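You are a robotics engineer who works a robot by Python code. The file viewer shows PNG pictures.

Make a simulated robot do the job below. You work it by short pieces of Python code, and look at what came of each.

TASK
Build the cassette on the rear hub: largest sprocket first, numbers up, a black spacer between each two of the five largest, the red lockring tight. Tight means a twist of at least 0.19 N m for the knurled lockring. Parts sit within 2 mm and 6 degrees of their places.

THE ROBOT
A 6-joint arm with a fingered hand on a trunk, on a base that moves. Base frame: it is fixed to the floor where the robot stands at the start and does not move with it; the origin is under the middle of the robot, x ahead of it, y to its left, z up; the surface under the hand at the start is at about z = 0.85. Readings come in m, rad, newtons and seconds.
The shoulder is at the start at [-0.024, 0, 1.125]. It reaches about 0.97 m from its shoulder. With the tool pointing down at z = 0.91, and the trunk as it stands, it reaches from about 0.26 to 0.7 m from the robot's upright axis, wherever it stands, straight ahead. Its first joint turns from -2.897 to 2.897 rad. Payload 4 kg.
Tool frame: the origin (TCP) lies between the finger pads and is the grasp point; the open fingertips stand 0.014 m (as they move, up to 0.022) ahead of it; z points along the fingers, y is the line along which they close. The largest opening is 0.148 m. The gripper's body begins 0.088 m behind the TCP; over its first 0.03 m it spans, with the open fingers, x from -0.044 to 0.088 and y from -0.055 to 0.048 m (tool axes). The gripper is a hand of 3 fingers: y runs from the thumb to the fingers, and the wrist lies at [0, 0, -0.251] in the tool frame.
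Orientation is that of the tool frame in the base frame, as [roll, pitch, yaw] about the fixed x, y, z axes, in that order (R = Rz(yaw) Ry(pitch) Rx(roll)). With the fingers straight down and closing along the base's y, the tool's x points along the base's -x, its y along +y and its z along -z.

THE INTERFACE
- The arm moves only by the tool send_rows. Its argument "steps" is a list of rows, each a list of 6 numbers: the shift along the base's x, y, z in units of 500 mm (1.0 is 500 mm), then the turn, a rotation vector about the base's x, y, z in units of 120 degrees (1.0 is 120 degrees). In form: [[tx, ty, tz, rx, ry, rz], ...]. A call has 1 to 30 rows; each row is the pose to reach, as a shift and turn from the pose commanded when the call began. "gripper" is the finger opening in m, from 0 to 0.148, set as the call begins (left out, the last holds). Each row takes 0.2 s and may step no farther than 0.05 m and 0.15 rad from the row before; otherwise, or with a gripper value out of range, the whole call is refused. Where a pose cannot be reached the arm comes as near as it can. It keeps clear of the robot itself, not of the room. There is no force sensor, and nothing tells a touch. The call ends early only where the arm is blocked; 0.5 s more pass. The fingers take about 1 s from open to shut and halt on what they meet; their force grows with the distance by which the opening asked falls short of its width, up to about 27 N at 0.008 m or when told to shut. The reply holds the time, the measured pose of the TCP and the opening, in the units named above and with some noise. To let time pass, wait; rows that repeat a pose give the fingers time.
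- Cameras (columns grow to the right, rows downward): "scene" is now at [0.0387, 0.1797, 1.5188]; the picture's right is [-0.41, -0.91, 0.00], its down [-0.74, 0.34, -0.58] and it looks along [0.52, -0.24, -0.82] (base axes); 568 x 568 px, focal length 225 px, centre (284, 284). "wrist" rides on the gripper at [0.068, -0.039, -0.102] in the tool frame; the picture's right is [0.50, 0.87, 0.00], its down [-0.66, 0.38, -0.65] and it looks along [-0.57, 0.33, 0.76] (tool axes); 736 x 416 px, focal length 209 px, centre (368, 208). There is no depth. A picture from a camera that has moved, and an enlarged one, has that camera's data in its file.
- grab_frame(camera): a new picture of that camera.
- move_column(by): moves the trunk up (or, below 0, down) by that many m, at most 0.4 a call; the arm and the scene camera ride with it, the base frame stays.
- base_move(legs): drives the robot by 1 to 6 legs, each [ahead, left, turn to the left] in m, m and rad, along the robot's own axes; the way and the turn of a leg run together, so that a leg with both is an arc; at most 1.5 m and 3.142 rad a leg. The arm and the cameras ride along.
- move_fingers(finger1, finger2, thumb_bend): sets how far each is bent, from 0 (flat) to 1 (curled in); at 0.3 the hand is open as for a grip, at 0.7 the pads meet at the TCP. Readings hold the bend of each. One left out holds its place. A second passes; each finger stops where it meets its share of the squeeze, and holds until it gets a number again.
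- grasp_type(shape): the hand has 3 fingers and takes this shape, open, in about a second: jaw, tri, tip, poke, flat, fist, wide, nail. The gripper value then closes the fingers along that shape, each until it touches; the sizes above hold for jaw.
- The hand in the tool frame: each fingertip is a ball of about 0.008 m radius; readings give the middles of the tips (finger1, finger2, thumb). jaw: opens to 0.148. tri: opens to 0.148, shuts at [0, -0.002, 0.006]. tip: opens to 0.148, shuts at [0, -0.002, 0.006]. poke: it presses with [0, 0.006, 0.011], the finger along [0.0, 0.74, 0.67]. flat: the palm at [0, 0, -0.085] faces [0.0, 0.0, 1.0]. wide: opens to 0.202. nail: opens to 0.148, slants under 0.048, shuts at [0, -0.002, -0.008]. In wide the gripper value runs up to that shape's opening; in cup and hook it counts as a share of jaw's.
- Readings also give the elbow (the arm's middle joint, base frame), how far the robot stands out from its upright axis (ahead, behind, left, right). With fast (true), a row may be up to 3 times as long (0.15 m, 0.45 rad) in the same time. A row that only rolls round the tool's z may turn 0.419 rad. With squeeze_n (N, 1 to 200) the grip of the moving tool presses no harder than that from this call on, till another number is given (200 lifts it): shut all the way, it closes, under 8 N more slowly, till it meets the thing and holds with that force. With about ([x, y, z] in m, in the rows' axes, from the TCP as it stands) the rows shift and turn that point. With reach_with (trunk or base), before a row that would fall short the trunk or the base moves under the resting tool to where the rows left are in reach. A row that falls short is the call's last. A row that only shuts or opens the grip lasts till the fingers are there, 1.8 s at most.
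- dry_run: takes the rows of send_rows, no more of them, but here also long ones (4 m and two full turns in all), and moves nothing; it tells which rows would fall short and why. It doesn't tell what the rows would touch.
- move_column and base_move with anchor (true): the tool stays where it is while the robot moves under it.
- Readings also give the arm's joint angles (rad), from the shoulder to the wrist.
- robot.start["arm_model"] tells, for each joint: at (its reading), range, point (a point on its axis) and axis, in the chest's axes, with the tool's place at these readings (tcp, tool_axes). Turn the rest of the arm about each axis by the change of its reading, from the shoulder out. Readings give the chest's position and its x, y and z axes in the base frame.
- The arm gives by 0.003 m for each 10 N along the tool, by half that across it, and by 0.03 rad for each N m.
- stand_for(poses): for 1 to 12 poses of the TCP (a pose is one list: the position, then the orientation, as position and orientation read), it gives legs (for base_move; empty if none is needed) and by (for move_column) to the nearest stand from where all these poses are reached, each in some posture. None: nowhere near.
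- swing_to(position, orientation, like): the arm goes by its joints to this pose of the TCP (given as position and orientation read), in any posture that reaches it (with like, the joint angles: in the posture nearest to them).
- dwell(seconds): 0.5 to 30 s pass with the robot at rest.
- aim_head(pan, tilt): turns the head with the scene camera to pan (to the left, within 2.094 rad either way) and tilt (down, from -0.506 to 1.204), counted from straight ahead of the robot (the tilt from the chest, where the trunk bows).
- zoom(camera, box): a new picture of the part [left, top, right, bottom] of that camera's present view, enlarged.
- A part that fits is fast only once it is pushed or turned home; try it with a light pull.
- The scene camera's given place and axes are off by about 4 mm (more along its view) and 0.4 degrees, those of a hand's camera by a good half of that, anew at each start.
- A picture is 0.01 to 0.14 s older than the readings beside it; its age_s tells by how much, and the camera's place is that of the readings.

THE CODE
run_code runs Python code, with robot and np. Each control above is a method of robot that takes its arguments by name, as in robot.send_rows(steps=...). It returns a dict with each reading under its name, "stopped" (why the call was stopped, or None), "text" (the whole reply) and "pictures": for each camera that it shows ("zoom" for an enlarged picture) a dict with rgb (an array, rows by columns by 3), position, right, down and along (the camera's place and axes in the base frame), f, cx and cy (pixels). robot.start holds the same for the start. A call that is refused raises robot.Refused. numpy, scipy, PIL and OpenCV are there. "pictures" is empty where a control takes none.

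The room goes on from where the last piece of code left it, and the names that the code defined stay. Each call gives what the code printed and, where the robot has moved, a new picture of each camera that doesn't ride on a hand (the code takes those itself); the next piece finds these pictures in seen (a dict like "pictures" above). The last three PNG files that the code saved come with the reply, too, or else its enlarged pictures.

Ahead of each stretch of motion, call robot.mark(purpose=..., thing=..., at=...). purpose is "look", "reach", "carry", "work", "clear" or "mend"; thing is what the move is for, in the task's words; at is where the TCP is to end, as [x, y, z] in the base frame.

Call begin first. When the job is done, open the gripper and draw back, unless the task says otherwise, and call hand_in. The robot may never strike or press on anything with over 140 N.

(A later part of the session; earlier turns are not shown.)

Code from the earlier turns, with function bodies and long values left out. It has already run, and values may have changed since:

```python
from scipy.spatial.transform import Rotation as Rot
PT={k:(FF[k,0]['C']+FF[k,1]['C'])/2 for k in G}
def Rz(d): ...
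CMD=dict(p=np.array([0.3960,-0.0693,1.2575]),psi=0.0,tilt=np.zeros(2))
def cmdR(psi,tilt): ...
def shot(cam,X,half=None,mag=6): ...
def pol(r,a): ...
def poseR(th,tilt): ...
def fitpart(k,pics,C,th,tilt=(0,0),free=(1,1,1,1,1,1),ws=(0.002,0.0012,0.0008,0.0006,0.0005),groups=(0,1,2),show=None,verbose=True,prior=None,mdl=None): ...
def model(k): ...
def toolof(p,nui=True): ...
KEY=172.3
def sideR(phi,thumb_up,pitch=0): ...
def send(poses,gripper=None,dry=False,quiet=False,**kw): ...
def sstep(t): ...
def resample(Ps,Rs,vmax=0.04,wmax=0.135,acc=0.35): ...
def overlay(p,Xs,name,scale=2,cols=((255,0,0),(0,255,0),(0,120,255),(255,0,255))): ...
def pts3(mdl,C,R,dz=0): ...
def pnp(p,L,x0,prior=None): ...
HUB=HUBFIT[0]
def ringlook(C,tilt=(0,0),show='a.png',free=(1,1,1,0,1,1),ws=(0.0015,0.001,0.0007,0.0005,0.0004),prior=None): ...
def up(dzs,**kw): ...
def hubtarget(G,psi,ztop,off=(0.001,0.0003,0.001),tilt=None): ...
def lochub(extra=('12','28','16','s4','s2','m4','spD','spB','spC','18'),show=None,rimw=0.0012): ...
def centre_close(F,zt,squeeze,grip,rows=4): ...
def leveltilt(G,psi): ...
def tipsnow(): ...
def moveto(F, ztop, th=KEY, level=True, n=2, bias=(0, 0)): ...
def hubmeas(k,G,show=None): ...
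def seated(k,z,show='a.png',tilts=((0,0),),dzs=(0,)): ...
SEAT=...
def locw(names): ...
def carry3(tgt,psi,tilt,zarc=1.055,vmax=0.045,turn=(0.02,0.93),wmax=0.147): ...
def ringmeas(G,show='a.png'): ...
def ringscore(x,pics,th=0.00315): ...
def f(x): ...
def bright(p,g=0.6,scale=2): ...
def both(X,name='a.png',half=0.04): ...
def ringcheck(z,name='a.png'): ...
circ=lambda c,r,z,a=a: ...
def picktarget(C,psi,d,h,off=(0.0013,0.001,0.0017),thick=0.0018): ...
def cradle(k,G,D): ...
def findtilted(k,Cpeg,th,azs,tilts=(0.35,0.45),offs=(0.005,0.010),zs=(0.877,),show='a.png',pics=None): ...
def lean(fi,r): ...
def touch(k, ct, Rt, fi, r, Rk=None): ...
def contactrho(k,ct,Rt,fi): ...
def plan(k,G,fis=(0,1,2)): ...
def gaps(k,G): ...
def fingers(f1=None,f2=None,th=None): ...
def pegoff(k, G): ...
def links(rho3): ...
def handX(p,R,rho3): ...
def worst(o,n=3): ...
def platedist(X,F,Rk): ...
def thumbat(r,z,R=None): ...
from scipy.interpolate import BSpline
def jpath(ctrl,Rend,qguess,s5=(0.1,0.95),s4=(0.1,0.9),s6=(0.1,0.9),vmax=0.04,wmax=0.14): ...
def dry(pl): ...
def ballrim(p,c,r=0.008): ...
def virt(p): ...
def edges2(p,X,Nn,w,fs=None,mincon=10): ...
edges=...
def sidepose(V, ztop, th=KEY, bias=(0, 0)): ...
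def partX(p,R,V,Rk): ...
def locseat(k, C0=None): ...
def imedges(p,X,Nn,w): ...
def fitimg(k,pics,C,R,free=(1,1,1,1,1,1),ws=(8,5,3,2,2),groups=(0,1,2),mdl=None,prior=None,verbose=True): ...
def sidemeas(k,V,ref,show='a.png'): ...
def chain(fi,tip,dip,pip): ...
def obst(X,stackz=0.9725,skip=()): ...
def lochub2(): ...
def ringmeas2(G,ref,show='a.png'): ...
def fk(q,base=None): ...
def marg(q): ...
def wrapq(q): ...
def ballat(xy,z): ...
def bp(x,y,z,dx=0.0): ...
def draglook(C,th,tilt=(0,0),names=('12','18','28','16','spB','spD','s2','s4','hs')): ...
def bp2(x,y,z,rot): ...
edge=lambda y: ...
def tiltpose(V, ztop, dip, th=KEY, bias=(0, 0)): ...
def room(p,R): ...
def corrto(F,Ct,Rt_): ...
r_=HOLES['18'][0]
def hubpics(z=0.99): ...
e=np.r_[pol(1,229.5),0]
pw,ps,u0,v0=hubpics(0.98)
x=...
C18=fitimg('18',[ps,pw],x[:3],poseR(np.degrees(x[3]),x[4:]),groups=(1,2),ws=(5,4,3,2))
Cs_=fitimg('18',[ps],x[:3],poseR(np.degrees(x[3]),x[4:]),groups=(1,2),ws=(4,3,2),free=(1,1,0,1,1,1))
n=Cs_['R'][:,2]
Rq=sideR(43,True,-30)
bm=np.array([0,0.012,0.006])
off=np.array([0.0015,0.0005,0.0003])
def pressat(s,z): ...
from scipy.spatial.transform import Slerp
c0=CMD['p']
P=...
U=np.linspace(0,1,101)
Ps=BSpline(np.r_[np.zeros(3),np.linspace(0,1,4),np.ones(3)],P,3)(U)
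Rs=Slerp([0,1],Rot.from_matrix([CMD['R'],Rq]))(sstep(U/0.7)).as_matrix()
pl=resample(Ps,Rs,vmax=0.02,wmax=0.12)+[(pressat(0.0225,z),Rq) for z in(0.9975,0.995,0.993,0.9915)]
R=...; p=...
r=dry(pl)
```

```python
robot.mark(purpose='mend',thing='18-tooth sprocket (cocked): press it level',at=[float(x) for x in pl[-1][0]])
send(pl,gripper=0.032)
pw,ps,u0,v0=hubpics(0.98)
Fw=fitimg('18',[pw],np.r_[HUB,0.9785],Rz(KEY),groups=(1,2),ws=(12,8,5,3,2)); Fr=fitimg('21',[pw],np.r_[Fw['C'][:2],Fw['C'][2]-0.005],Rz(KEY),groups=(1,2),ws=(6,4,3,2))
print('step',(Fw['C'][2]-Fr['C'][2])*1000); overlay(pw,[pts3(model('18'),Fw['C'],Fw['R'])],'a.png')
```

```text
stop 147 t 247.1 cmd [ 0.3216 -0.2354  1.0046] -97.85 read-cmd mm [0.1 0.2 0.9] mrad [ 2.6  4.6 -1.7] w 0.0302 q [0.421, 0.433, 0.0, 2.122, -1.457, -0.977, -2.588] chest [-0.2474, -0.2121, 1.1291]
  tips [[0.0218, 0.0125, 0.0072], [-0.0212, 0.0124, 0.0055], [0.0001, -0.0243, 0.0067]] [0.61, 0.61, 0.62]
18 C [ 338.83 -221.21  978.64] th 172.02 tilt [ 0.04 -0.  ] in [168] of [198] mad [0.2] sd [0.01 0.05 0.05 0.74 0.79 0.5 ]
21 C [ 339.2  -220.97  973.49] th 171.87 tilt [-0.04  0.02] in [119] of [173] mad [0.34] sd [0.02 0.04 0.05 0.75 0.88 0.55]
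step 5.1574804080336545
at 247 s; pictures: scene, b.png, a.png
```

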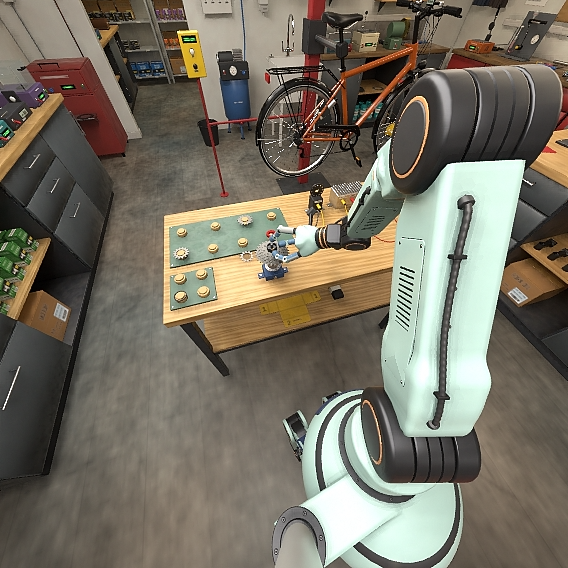

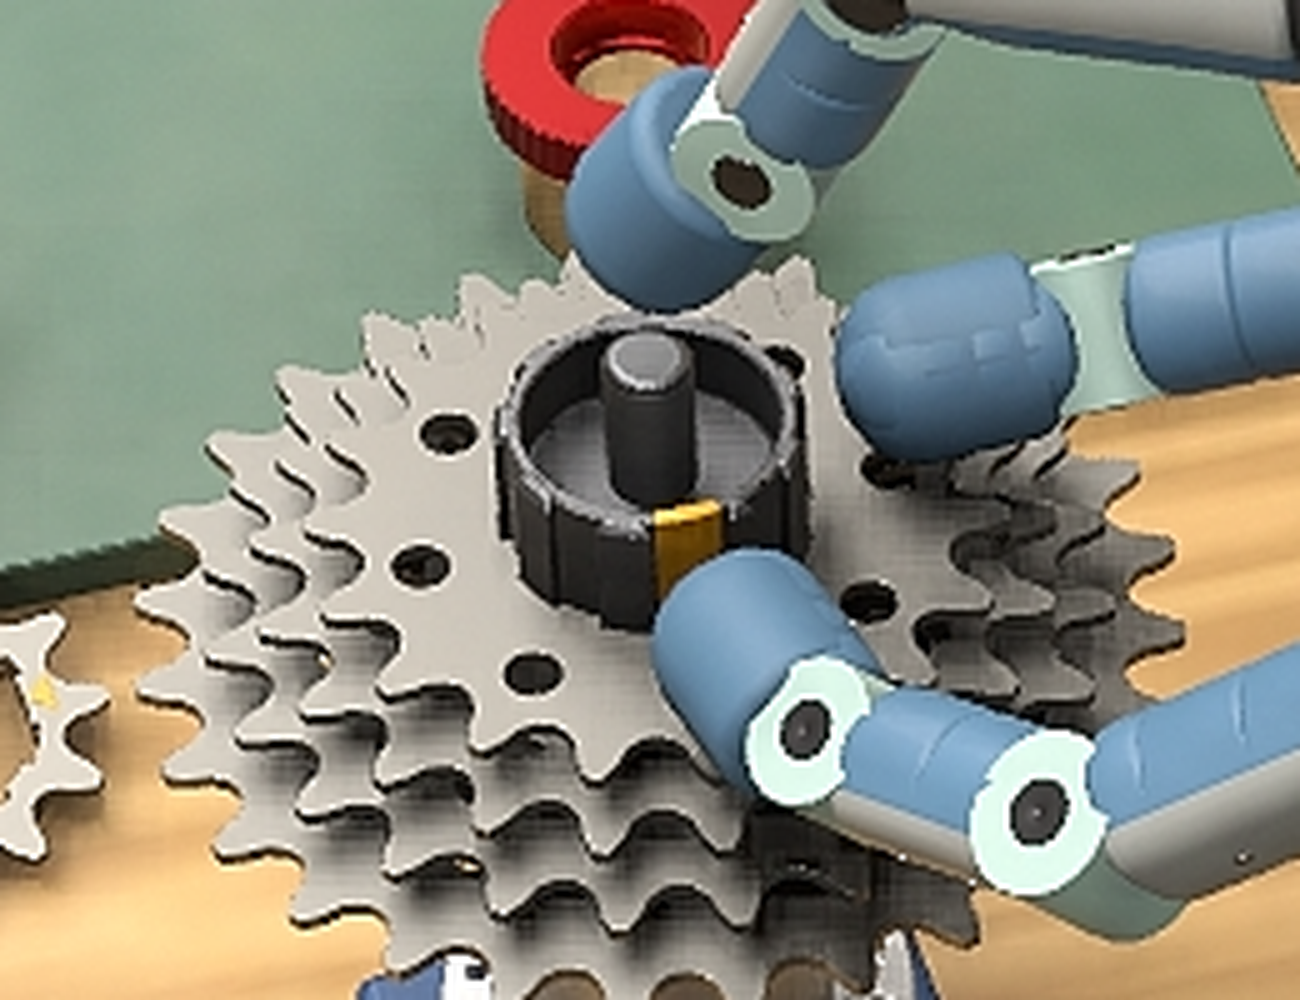

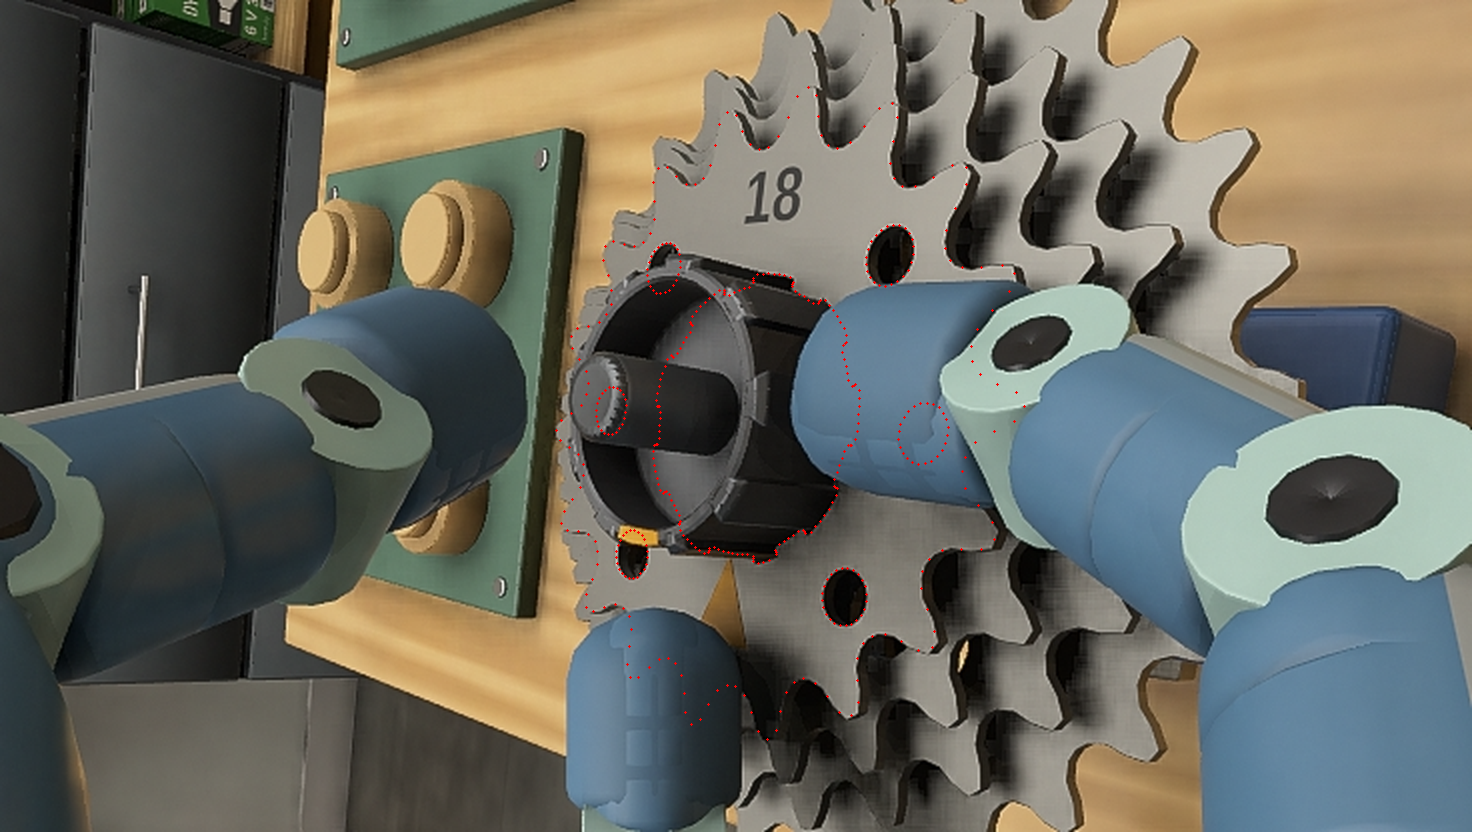

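```python
SEAT['18']=dict(C=np.array([0.33905,-0.2208,0.97805]),th=172.2,tilt=np.zeros(2))
Cs=np.r_[PT['spC'][:2],0.8758]; ps=shot('scene',Cs,0.03); F=fitpart('sp',[ps],Cs,0,(0,0),free=(1,1,0,0,0,0),groups=(1,),ws=(0.002,0.001,0.0008)); Cs=F['C']
PSI=30; tgt=np.r_[Cs[:2]-[0.0015,0.0007],0.8802]; c0=CMD['p']
pl,Ps,Rs,QS=jpath([c0+[-0.002,-0.002,0.035],[0.33,-0.19,1.06],[0.35,-0.06,1.05],[0.358,0.08,0.99],tgt+[0,0,0.06],tgt+[0,0,0.02],tgt],cmdR(PSI,(0,0)),[-0.5,0.7,0,1.4,0,0.9,-1.6],s5=(0.08,0.8),s4=(0.05,0.55),s6=(0.05,0.8),vmax=0.045,wmax=0.145)
for i in range(0,201,14): print(np.round(Ps[i],3),np.round(Rs[i][:,2],2),np.round(QS[i],2),worst(obst(handX(Ps[i],Rs[i],[.0345]*3)),1)[0])
pl[-1]=(tgt,PSI,np.zeros(2)); print(len(pl),dry(pl),[np.round(p[0],3) for p in pl[-4:]])
```

```text
sp C [360.39 109.58 875.8 ] th 0.0 tilt deg [0. 0.] sd [0.03 0.03 0.   0.   0.   0.  ]
    [(1, 111, 120, -0.125, 0.18)]
[ 0.322 -0.235  1.005] [ 0.63  0.59 -0.5 ] [ 0.42  0.44  0.    2.13 -1.45 -0.98 -2.6 ] ('hub', 0.6)
[ 0.322 -0.229  1.033] [ 0.66  0.58 -0.47] [ 0.41  0.37  0.    2.16 -1.42 -0.98 -2.59] ('hub', 18.8)
[ 0.326 -0.207  1.048] [ 0.71  0.51 -0.48] [ 0.33  0.29  0.    2.23 -1.27 -0.88 -2.52] ('hub', 19.3)
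[ 0.332 -0.175  1.054] [ 0.75  0.42 -0.51] [ 0.19  0.22  0.    2.27 -1.07 -0.71 -2.43] ('hub', 21.5)
[ 0.338 -0.136  1.054] [ 0.75  0.34 -0.57] [ 0.02  0.18  0.    2.27 -0.83 -0.51 -2.32] ('hub', 35.8)
[ 0.344 -0.092  1.049] [ 0.72  0.27 -0.64] [-0.15  0.19  0.    2.2  -0.59 -0.29 -2.2 ] ('hub', 60.6)
[ 0.349 -0.045  1.038] [ 0.64  0.23 -0.73] [-0.28  0.24  0.    2.07 -0.37 -0.05 -2.08] ('hub', 94.9)
[0.353 0.002 1.022] [ 0.52  0.2  -0.83] [-0.37  0.33  0.    1.9  -0.19  0.2  -1.96] ('pspD', 115.4)
[0.356 0.043 1.003] [ 0.38  0.19 -0.9 ] [-0.43  0.44  0.    1.71 -0.08  0.43 -1.84] ('pspD', 96.7)
[0.357 0.073 0.984] [ 0.26  0.14 -0.95] [-0.47  0.56  0.    1.51 -0.08  0.65 -1.73] ('pspD', 85.5)
[0.358 0.092 0.965] [ 0.15  0.09 -0.98] [-0.5   0.67  0.    1.34 -0.08  0.84 -1.64] ('pspC', 71.3)
[0.359 0.102 0.947] [ 0.07  0.04 -1.  ] [-0.51  0.77  0.    1.19 -0.08  0.98 -1.57] ('pspC', 55.4)
[0.359 0.106 0.927] [ 0.04  0.02 -1.  ] [-0.52  0.84  0.    1.12 -0.08  1.03 -1.55] ('pspC', 38.6)
[0.359 0.108 0.907] [ 0.02  0.01 -1.  ] [-0.52  0.88  0.    1.09 -0.08  1.03 -1.55] ('pspC', 21.4)
[0.359 0.109 0.886] [ 0.  0. -1.] [-0.52  0.93  0.    1.07 -0.08  1.03 -1.55] ('pspC', 7.6)
19 every row is in reach [array([0.359, 0.098, 0.955]), array([0.359, 0.107, 0.921]), array([0.359, 0.109, 0.893]), array([0.359, 0.109, 0.88 ])]
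at 247 s; pictures: scene, 1924_zoom.png
```

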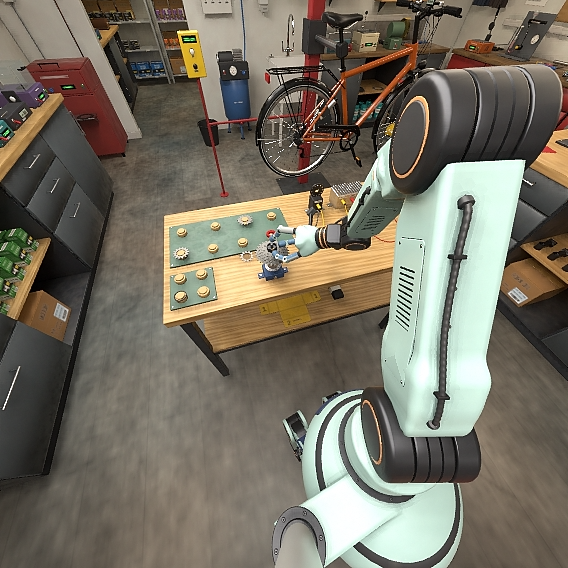

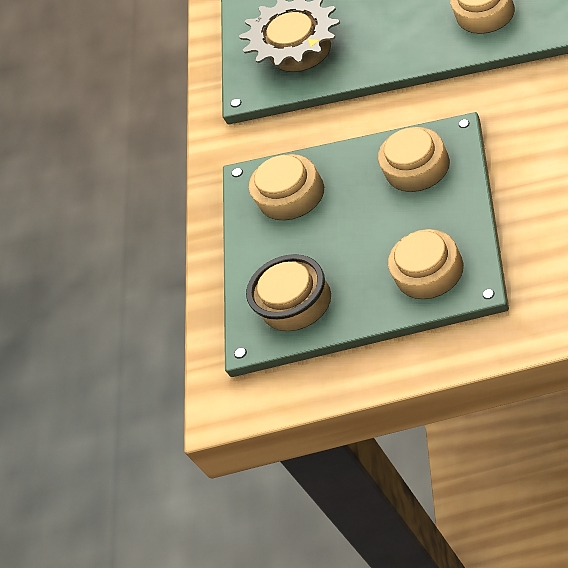

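```python
pl2=pl[:-2]+[(tgt+[0,0,0.018],PSI,np.zeros(2)),(tgt+[0,0,0.005],PSI,np.zeros(2)),(tgt,PSI,np.zeros(2))]
robot.mark(purpose='reach',thing='black spacer',at=[float(x) for x in tgt])
send(pl2,gripper=0.053,squeeze_n=7)
S1=ringlook(Cs,show='a.png',free=(1,1,1,0,0,0),ws=(0.003,0.0025,0.0015,0.001,0.0007,0.0005,0.0004))
```

```text
stop 148 t 251.6 cmd [0.3589 0.1089 0.8802] 30.0 read-cmd mm [ 0.2 -0.7  2.8] mrad [ 2.7  0.4 -6. ] w 0.0518 q [-0.515, 0.937, 0.0, 1.058, -0.072, 1.03, -1.545] chest [-0.2474, -0.212, 1.1291]
  tips [[0.0296, 0.0175, 0.0058], [-0.0301, 0.0168, 0.006], [-0.0004, -0.0338, 0.0062]] [0.56, 0.55, 0.56]
sp C [359.59 109.1  876.38] th 0.0 tilt deg [0. 0.] sd [0.01 0.02 0.02 0.   0.   0.  ]
    [(0, 82, 120, 0.011, 0.043), (1, 96, 120, 0.012, 0.022)]
  in tool: c mm [-0.83  0.53  5.86] tilt [-0.01  0.18]
at 252 s; pictures: scene, a.png
```

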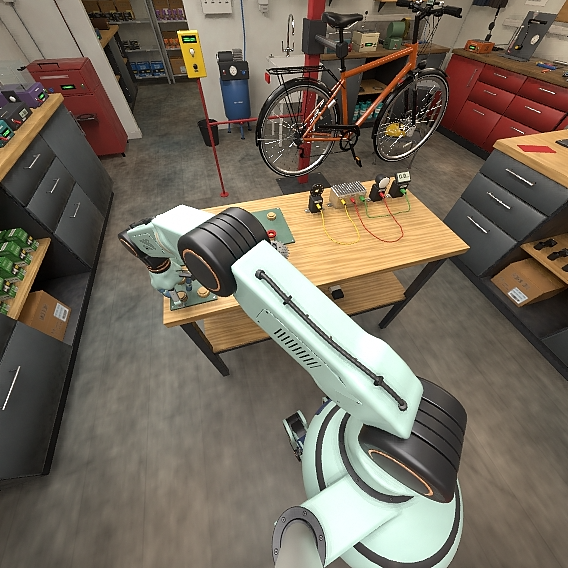

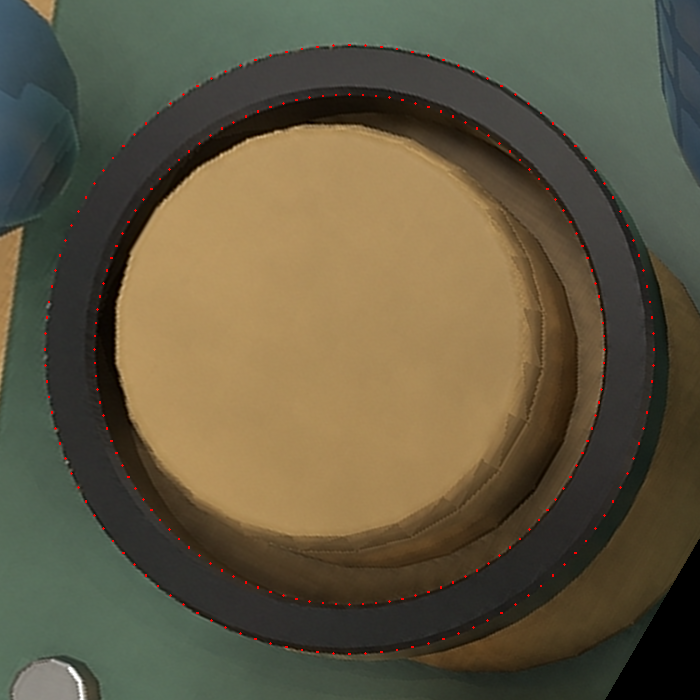

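```python
centre_close(S1,0.0050,7,0.0378,rows=4)
S2=ringlook(S1['C'],show='a.png'); print(np.hypot(*tipsnow()[:,:2].T))
```

```text
shift [ 0.46  0.88 -0.86]
stop 149 t 252.7 cmd [0.3593 0.1098 0.8793] 30.0 read-cmd mm [0.6 0.3 2.1] mrad [ 3.7 -1.3 -4. ] w 0.0411 q [-0.515, 0.941, 0.0, 1.054, -0.072, 1.03, -1.545] chest [-0.2474, -0.2121, 1.1291]
  tips [[0.0237, 0.0133, 0.0051], [-0.0222, 0.0132, 0.0053], [0.0006, -0.0262, 0.0052]] [0.6, 0.6, 0.59]
sp C [359.99 111.64 872.24] th 0.0 tilt deg [-1.79 -4.21] sd [0.04 0.05 0.09 0.   1.92 1.52]
    [(0, 42, 120, -0.021, 0.053), (1, 29, 120, -0.039, 0.113)]
  in tool: c mm [-2.51  1.35  8.59] tilt [2.66 3.89]
[0.0272 0.0258 0.0262]
at 253 s; pictures: scene, a.png
```

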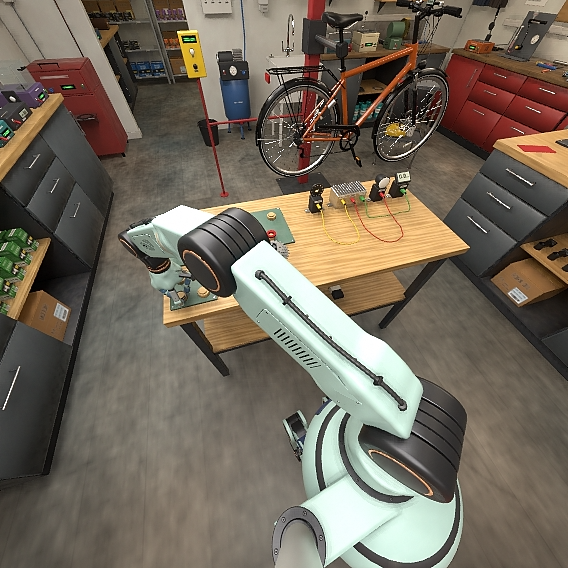

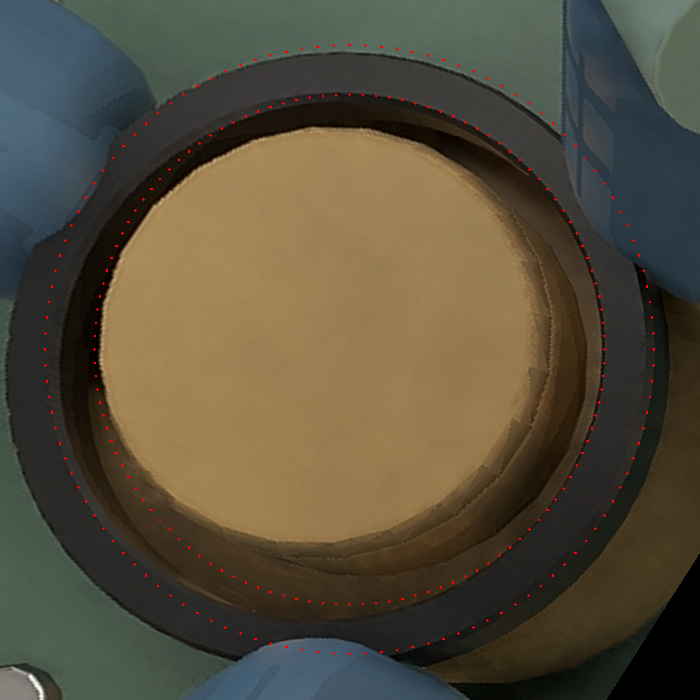

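```python
def ringfind(C,tilts=(0,0.12,0.25,0.38),dzs=(0,0.002,0.004),show='a.png'):
    pw=shot('wrist',C,0.027); m,nn,g=model('sp'); best=None
    for tl in tilts:
        for az in (np.arange(0,360,45) if tl else [0]):
            e=pol(1,az)
            for dz in dzs:
                try: F=fitpart('sp',[pw],C+[0,0,dz],0,np.array([-e[1],e[0]])*tl,free=(1,1,1,0,1,1),ws=(0.0015,0.001,0.0006),verbose=False)
                except Exception: continue
                ee,ok=edges(pw,pts3((m,),F['C'],F['R']),np.c_[nn,np.zeros(len(nn))]@F['R'].T,0.0005); sc=(ok&(np.abs(ee)<0.0001)).sum()
                if best is None or sc>best[0]: best=(sc,F)
    print('score',best[0]); return ringlook(best[1]['C'],best[1]['tilt'],show=show,ws=(0.0006,0.0004))
S2=ringfind(S1['C'],tilts=(0,0.15),dzs=(0.0005,0.002))
```

```text
score 144
sp C [357.81 109.85 876.93] th 0.0 tilt deg [-0.07  0.35] sd [0.02 0.03 0.04 0.   0.89 1.11]
    [(0, 78, 120, 0.004, 0.053), (1, 77, 120, 0.01, 0.022)]
  in tool: c mm [0.27 0.88 3.89] tilt [-0.46  0.14]
at 253 s; pictures: a.png
```

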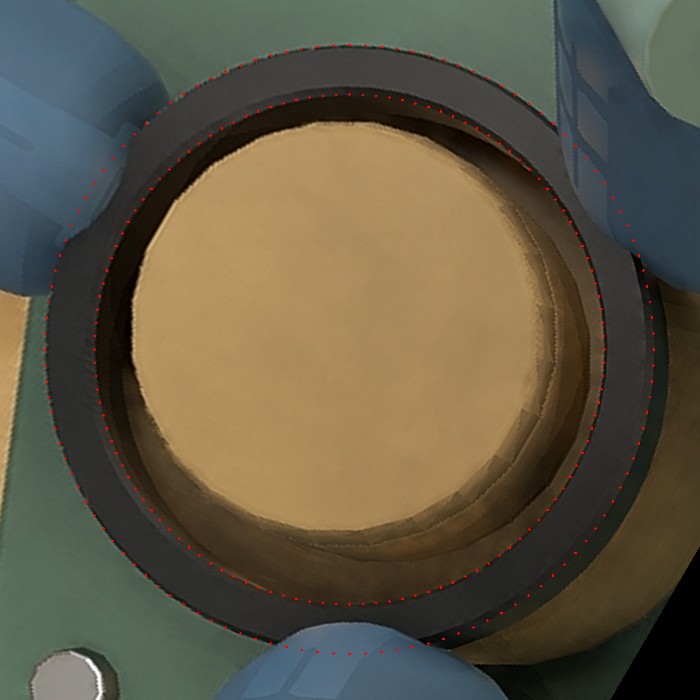

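```python
ph=0; tgt=hubtarget(S2,ph,1.0002,off=(0.0012,0.0,0.0008),tilt=(0,0))
sv=dict(CMD); p0=CMD['p'].copy(); pre=[(p0+[0.0003,0,dz],30,np.zeros(2)) for dz in(0.003,0.010)]; CMD['p']=pre[-1][0]
pl=carry3(tgt,ph,(0,0),zarc=1.06,vmax=0.04); CMD.update(sv)
pl=pre+pl[:-2]+[(tgt+[0,0,dz],ph,np.zeros(2)) for dz in(0.019,0.006,0)]; r=dry(pl); print(r); assert r.startswith('every')
robot.mark(purpose='carry',thing='black spacer onto the hub',at=[float(x) for x in tgt-[0,0,0.005]])
send(pl)
def lochub2(): 
    return lochub(extra=('12','24','16','m3','m4','28','18','spD','spB','spA','s2','s4'))
S4=ringmeas2(S2,'18')
```

```text
every row is in reach
stop 150 t 256.5 cmd [ 0.3385 -0.2215  1.0033] 0.0 read-cmd mm [-0.4  1.7  0.8] mrad [5.6 3.  0.6] w 0.041 q [0.012, 0.478, 0.0, 1.531, 0.009, 1.002, -1.592] chest [-0.2474, -0.2121, 1.1291]
  tips [[0.0237, 0.0133, 0.0051], [-0.0222, 0.0132, 0.0053], [0.0006, -0.0262, 0.0052]] [0.6, 0.6, 0.59]
12 16 m3 m4 28 18 s2 nui [-0.48  0.83 -0.2  -1.12  0.02  0.46] res [ 0.2  0.2 -0.3  0.4 -0.  -0.   0.2 -0.3 -0.1 -0.3  0.3  0.1  0.2 -0.3 -0.3  0.4]
axle 4.48 89 rim 93 0.11
nui [-0.51  0.71 -0.21 -1.37  0.07  0.37] res [ 0.2  0.3 -0.3  0.4 -0.  -0.1  0.2 -0.2 -0.1 -0.3  0.2  0.1  0.2 -0.3  0.   1.1 -0.2 -0.4]
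sp C [ 338.55 -219.69  999.59] th 0.0 tilt deg [0.46 0.4 ] sd [0.03 0.02 0.04 0.   0.92 0.98]
    [(0, 79, 120, 0.007, 0.052), (1, 85, 120, 0.008, 0.025)]
  in tool: c mm [0.31 0.76 3.97] tilt [-0.22 -0.1 ]
18 C [ 339.13 -220.89  978.04] th 171.98 tilt [-0.05 -0.09] in [141] of [176] mad [0.21] sd [0.03 0.02 0.07 1.19 1.2  0.45]
off [-0.9   0.96] top 999.59 tilt [0.46 0.4 ] | ref [ 0.08 -0.09 -0.01]
at 256 s; pictures: scene, a.png
```

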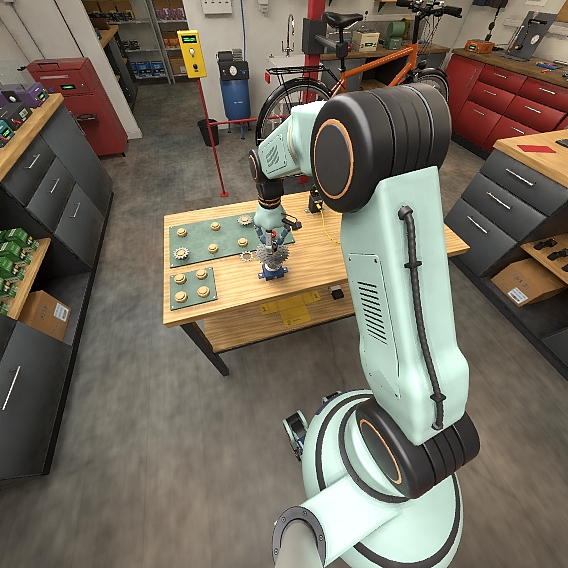

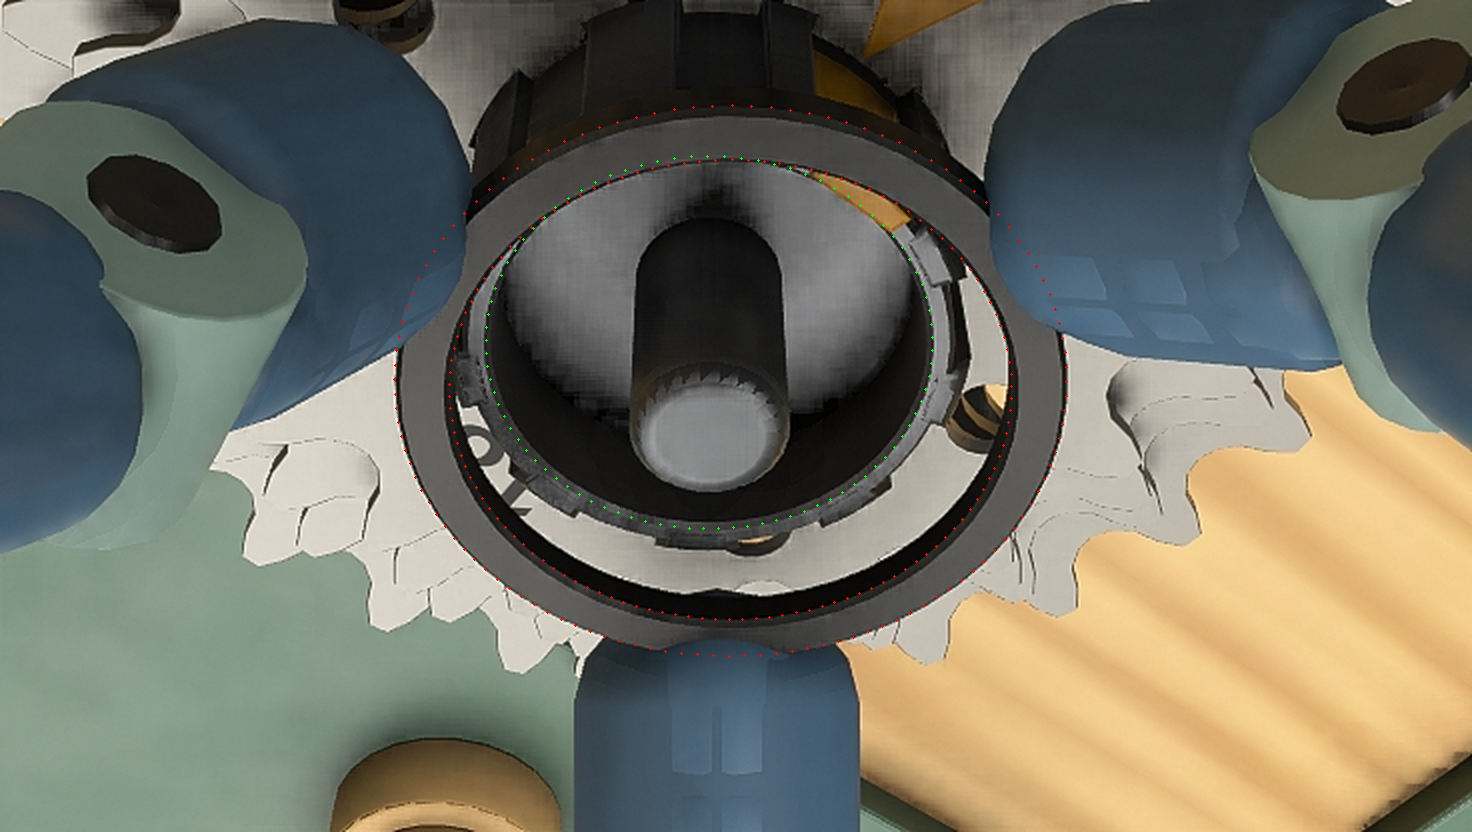

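```python
p=CMD['p']+[0.0006,-0.0006,0]
send([(p+[0,0,-0.001],ph,np.zeros(2)),(p+[0,0,-0.0023],ph,np.zeros(2))])
S5=ringmeas2(S4,'18',show=None)
```

```text
stop 151 t 257.2 cmd [ 0.3391 -0.2221  1.001 ] 0.0 read-cmd mm [0.6 2.9 2. ] mrad [5.6 3.  0.6] w 0.041 q [0.014, 0.483, 0.0, 1.529, 0.009, 1.0, -1.593] chest [-0.2474, -0.212, 1.1291]
  tips [[0.0237, 0.0133, 0.0051], [-0.0222, 0.0132, 0.0053], [0.0006, -0.0262, 0.0052]] [0.6, 0.6, 0.59]
12 m3 m4 28 18 s2 nui [-0.84 -0.74 -0.2   1.43  0.86 -0.95] res [ 0.1  0.4 -0.   0.2  0.1 -0.3  0.  -0.1  0.1  0.1  0.2 -0.3 -0.5 -0.2]
axle 4.41 85 rim 105 0.1
nui [-0.91 -0.74 -0.21  1.44  1.01 -0.94] res [ 0.2  0.4 -0.1  0.2  0.2 -0.3  0.  -0.1  0.1  0.   0.2 -0.3 -0.9  0.2  0.2 -0.2]
sp C [ 339.62 -220.04  997.38] th 0.0 tilt deg [0.39 0.44] sd [0.03 0.02 0.04 0.   0.87 0.89]
    [(0, 89, 120, 0.017, 0.029), (1, 86, 120, 0.014, 0.023)]
  in tool: c mm [0.29 0.78 4.01] tilt [-0.26 -0.06]
18 C [ 339.16 -220.84  978.14] th 172.0 tilt [0.02 0.02] in [137] of [174] mad [0.21] sd [0.03 0.02 0.07 1.17 1.16 0.41]
off [0.17 0.61] top 997.38 tilt [0.39 0.44] | ref [ 0.11 -0.04  0.09]
at 257 s; pictures: scene, 2001_zoom.png, 2004_zoom.png, 2006_zoom.png
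```

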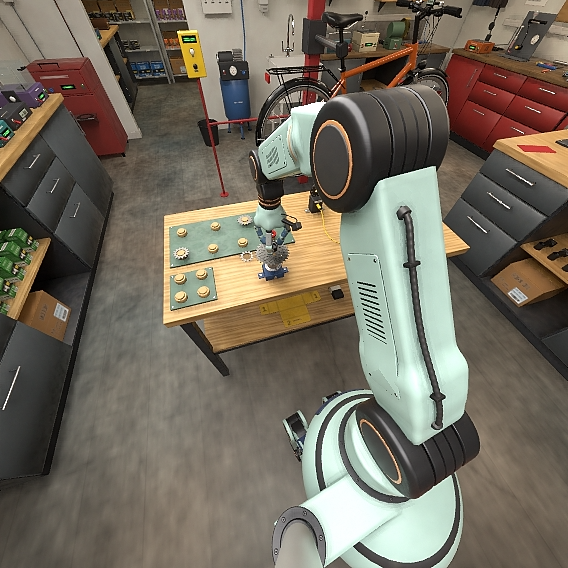

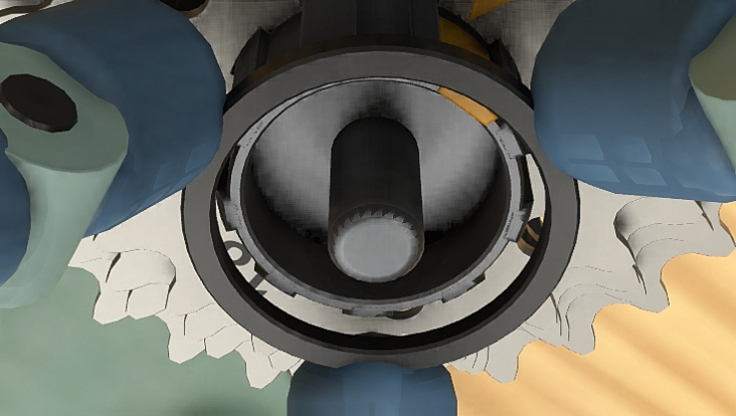

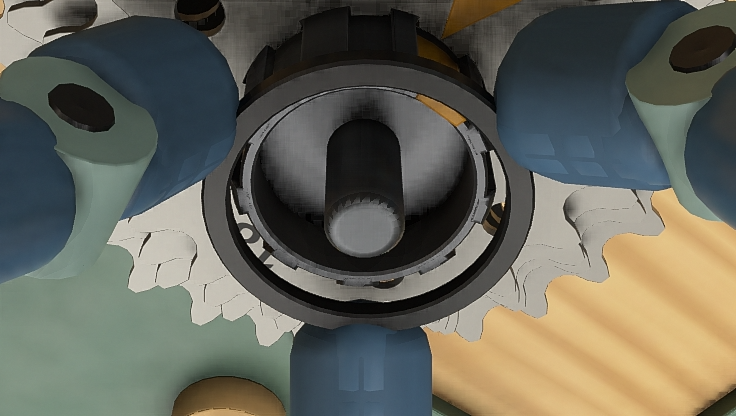

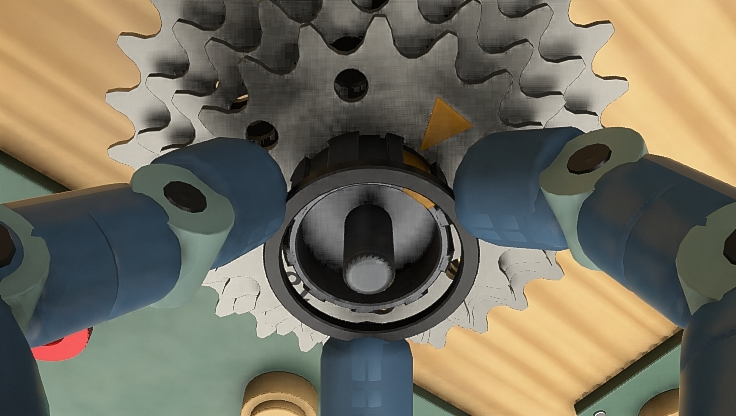

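```python
p=CMD['p']+[-0.0001,-0.0005,0]
send([(p+[0,0,dz],ph,np.zeros(2)) for dz in(-0.0003,-0.0014,-0.0029)])
S6=ringmeas2(S5,'18')
```

```text
stop 152 t 258.0 cmd [ 0.339  -0.2226  0.9981] 0.0 read-cmd mm [-0.4  1.   1.1] mrad [5.6 3.  0.6] w 0.041 q [0.016, 0.487, 0.0, 1.531, 0.01, 0.993, -1.595] chest [-0.2474, -0.2121, 1.1291]
  tips [[0.0237, 0.0133, 0.0051], [-0.0222, 0.0132, 0.0053], [0.0006, -0.0262, 0.0052]] [0.6, 0.6, 0.59]
12 m3 m4 18 nui [-0.5   0.18  0.27  1.35 -0.66 -0.44] res [ 0.1 -0.1 -0.2  0.3  0.3 -0.2  0.1 -0.4 -0.3  0.3]
axle 4.45 89 rim 117 0.11
nui [-0.36  0.04  0.25  1.05 -0.91 -0.59] res [-0.1 -0.  -0.1  0.1  0.2  0.1 -0.1 -0.4 -1.1  1.   0.6 -0.6]
sp C [ 339.34 -221.26  994.82] th 0.0 tilt deg [0.51 0.28] sd [0.03 0.02 0.04 0.   0.96 0.93]
    [(0, 86, 120, -0.005, 0.038), (1, 86, 120, -0.002, 0.034)]
  in tool: c mm [0.33 0.77 4.04] tilt [-0.07 -0.14]
18 C [ 338.98 -220.87  978.17] th 172.03 tilt [-0.04  0.22] in [127] of [172] mad [0.28] sd [0.03 0.02 0.06 1.13 1.17 0.4 ]
off [-0.11 -0.61] top 994.82 tilt [0.51 0.28] | ref [-0.07 -0.07  0.12]
at 258 s; pictures: scene, a.png
```

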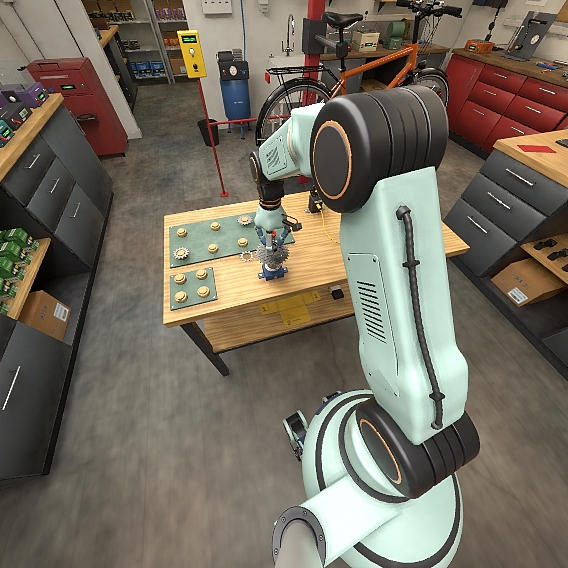

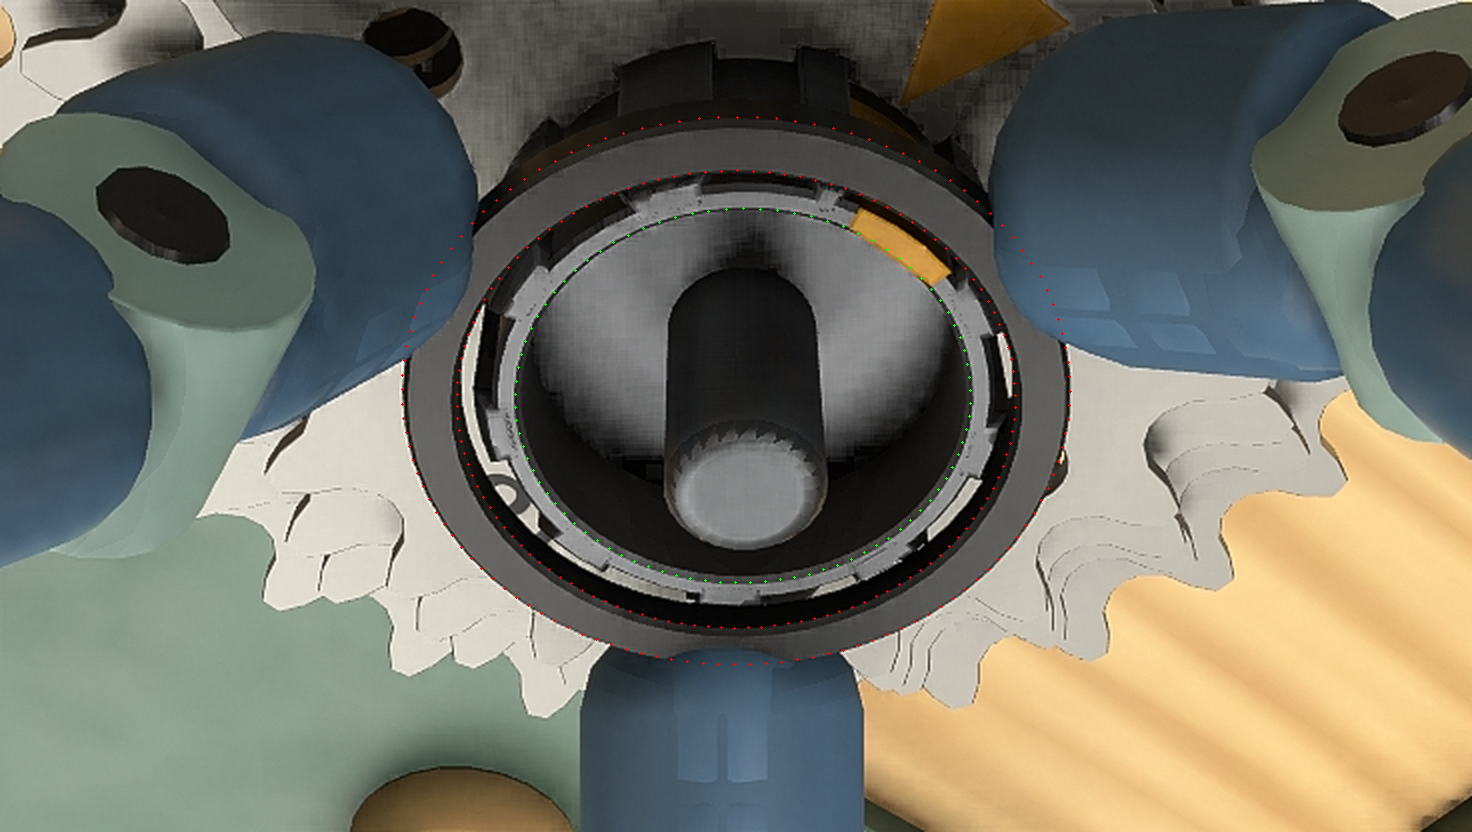

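```python
robot.mark(purpose='clear',thing='black spacer',at=[float(x) for x in CMD['p']+[0,0,0.04]])
up([0,0.002,0.012,0.028,0.04],gripper=0.082)
lochub2(); ringcheck(0.9814)
```

```text
stop 153 t 260.3 cmd [ 0.339  -0.2226  1.0381] 0.0 read-cmd mm [-0.1 -0.2  0.6] mrad [5.6 3.  0.6] w 0.0816 q [0.017, 0.442, 0.0, 1.489, 0.009, 1.08, -1.595] chest [-0.2474, -0.2121, 1.1291]
  tips [[0.0416, 0.0243, 0.0048], [-0.0424, 0.0241, 0.0063], [-0.0005, -0.0489, 0.0065]] [0.48, 0.48, 0.48]
12 16 m4 28 18 spB s2 nui [-1.12 -0.57  0.37  0.22 -0.95 -0.2 ] res [ 0.1  0.3  0.1  0.1  0.4  0.  -0.2 -0.2 -0.1  0.2 -0.1  0.   0.1 -0.3 -0.6 -0.3]
axle 4.43 97 rim 116 0.09
nui [-1.25 -0.59  0.37  0.18 -0.65 -0.21] res [ 0.2  0.3  0.1  0.2  0.5 -0.  -0.2 -0.2 -0.1  0.2 -0.1  0.   0.1 -0.3 -0.2 -0.2 -0.4 -0.1]
sp C [ 339.56 -220.49  981.4 ] th 0.0 tilt deg [0. 0.] sd [0.02 0.02 0.   0.   0.   0.  ]
    [(1, 26, 120, -0.013, 0.181)]
at 260 s; pictures: scene, a.png
```

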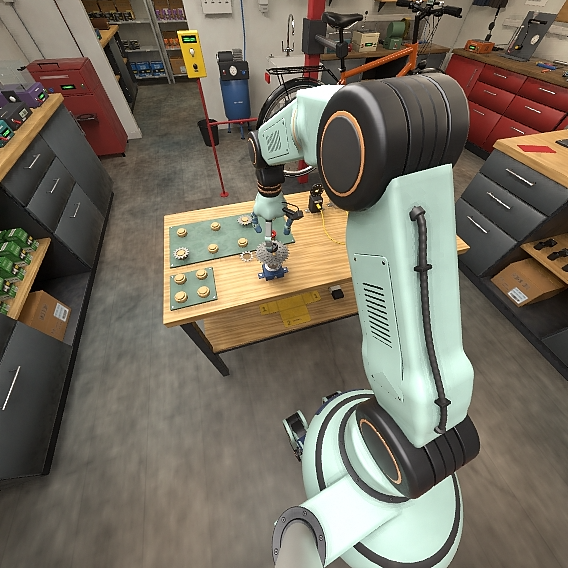

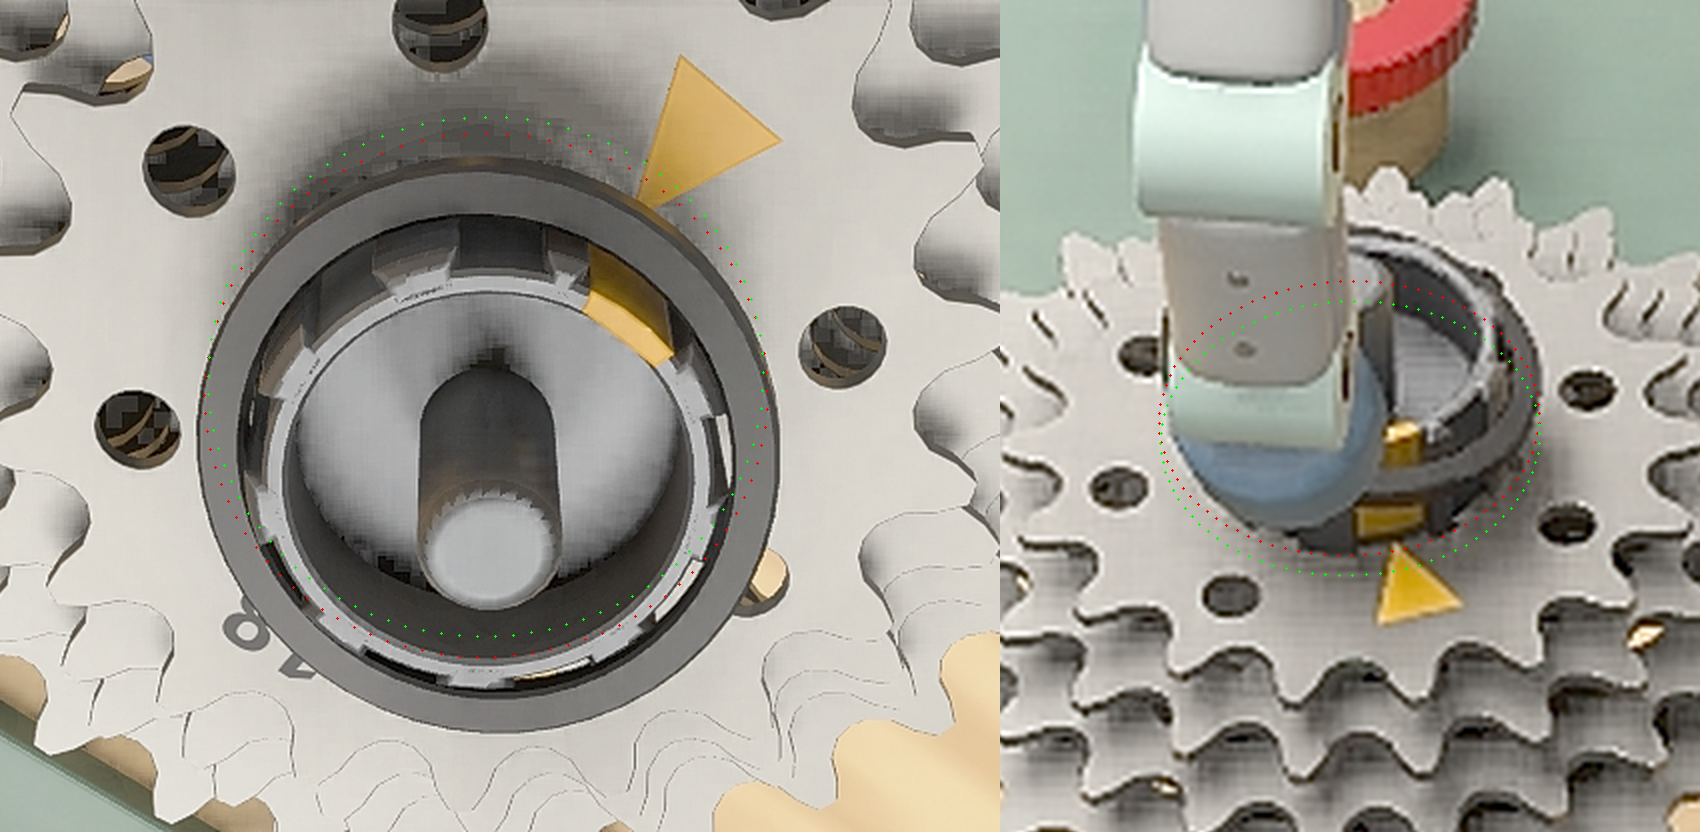

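```python
Sx=ringfind(np.r_[HUB,0.989],tilts=(0,0.12),dzs=(0,0.002),show=None); n=Sx['R'][:,2]; print('tilt',np.degrees(np.arccos(n[2])),'high az',np.degrees(np.arctan2(-n[1],-n[0])))
t,R=toolof(Sx['pw']); off=t-CMD['p']; print(off*1000)
p=np.r_[HUB-off[:2]*0.5,0]
robot.mark(purpose='mend',thing='black spacer (cocked): press it down',at=[float(p[0]),float(p[1]),0.994])
send([(p+[0,0,z],ph,np.zeros(2)) for z in (1.034,1.027,1.019,1.012,1.007,1.003,1.000,0.997,0.995,0.9935)],gripper=0.0355)
lochub2(); ringcheck(0.9814)
```

```text
score 114
sp C [ 338.92 -221.13  990.97] th 0.0 tilt deg [10.13 -3.35] sd [0.03 0.02 0.07 0.   1.86 1.93]
    [(0, 73, 120, -0.005, 0.081), (1, 78, 120, 0.004, 0.038)]
  in tool: c mm [ 0.23  0.94 46.59] tilt [ 3.48 -9.77]
tilt 10.672909382244722 high az 71.72791668939506
[ 0.2597  0.3068 -0.5322]
stop 154 t 262.6 cmd [ 0.3393 -0.2208  0.9935] 0.0 read-cmd mm [0.9 0.1 2.3] mrad [5.6 3.  0.6] w 0.035 q [0.012, 0.494, 0.0, 1.534, 0.009, 0.984, -1.592] chest [-0.2475, -0.2121, 1.1291]
  tips [[0.0214, 0.0129, 0.0067], [-0.0222, 0.0133, 0.0055], [-0.0002, -0.0258, 0.0066]] [0.6, 0.6, 0.61]
12 16 m3 m4 28 18 s2 s4 nui [ 0.01  0.12  1.72  0.27  0.69 -1.63] res [ 0.1  0.1 -0.2  0.4  0.4 -0.   0.6 -0.2 -0.2 -0.   0.1  0.1 -0.1 -0.3 -0.7 -0.4 -0.1  0.3]
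axle 4.52 81 rim 119 0.12
nui [ 0.   -0.04  1.72 -0.13  0.71 -1.66] res [ 0.1  0.2 -0.2  0.3  0.4 -0.   0.5  0.  -0.2 -0.2  0.1  0.1 -0.1 -0.3 -0.7 -0.2  0.1  1.2 -0.1 -0.7]
sp C [ 339.07 -220.54  981.4 ] th 0.0 tilt deg [0. 0.] sd [0.01 0.01 0.   0.   0.   0.  ]
    [(1, 45, 120, -0.026, 0.061)]
at 263 s; pictures: scene, a.png
```

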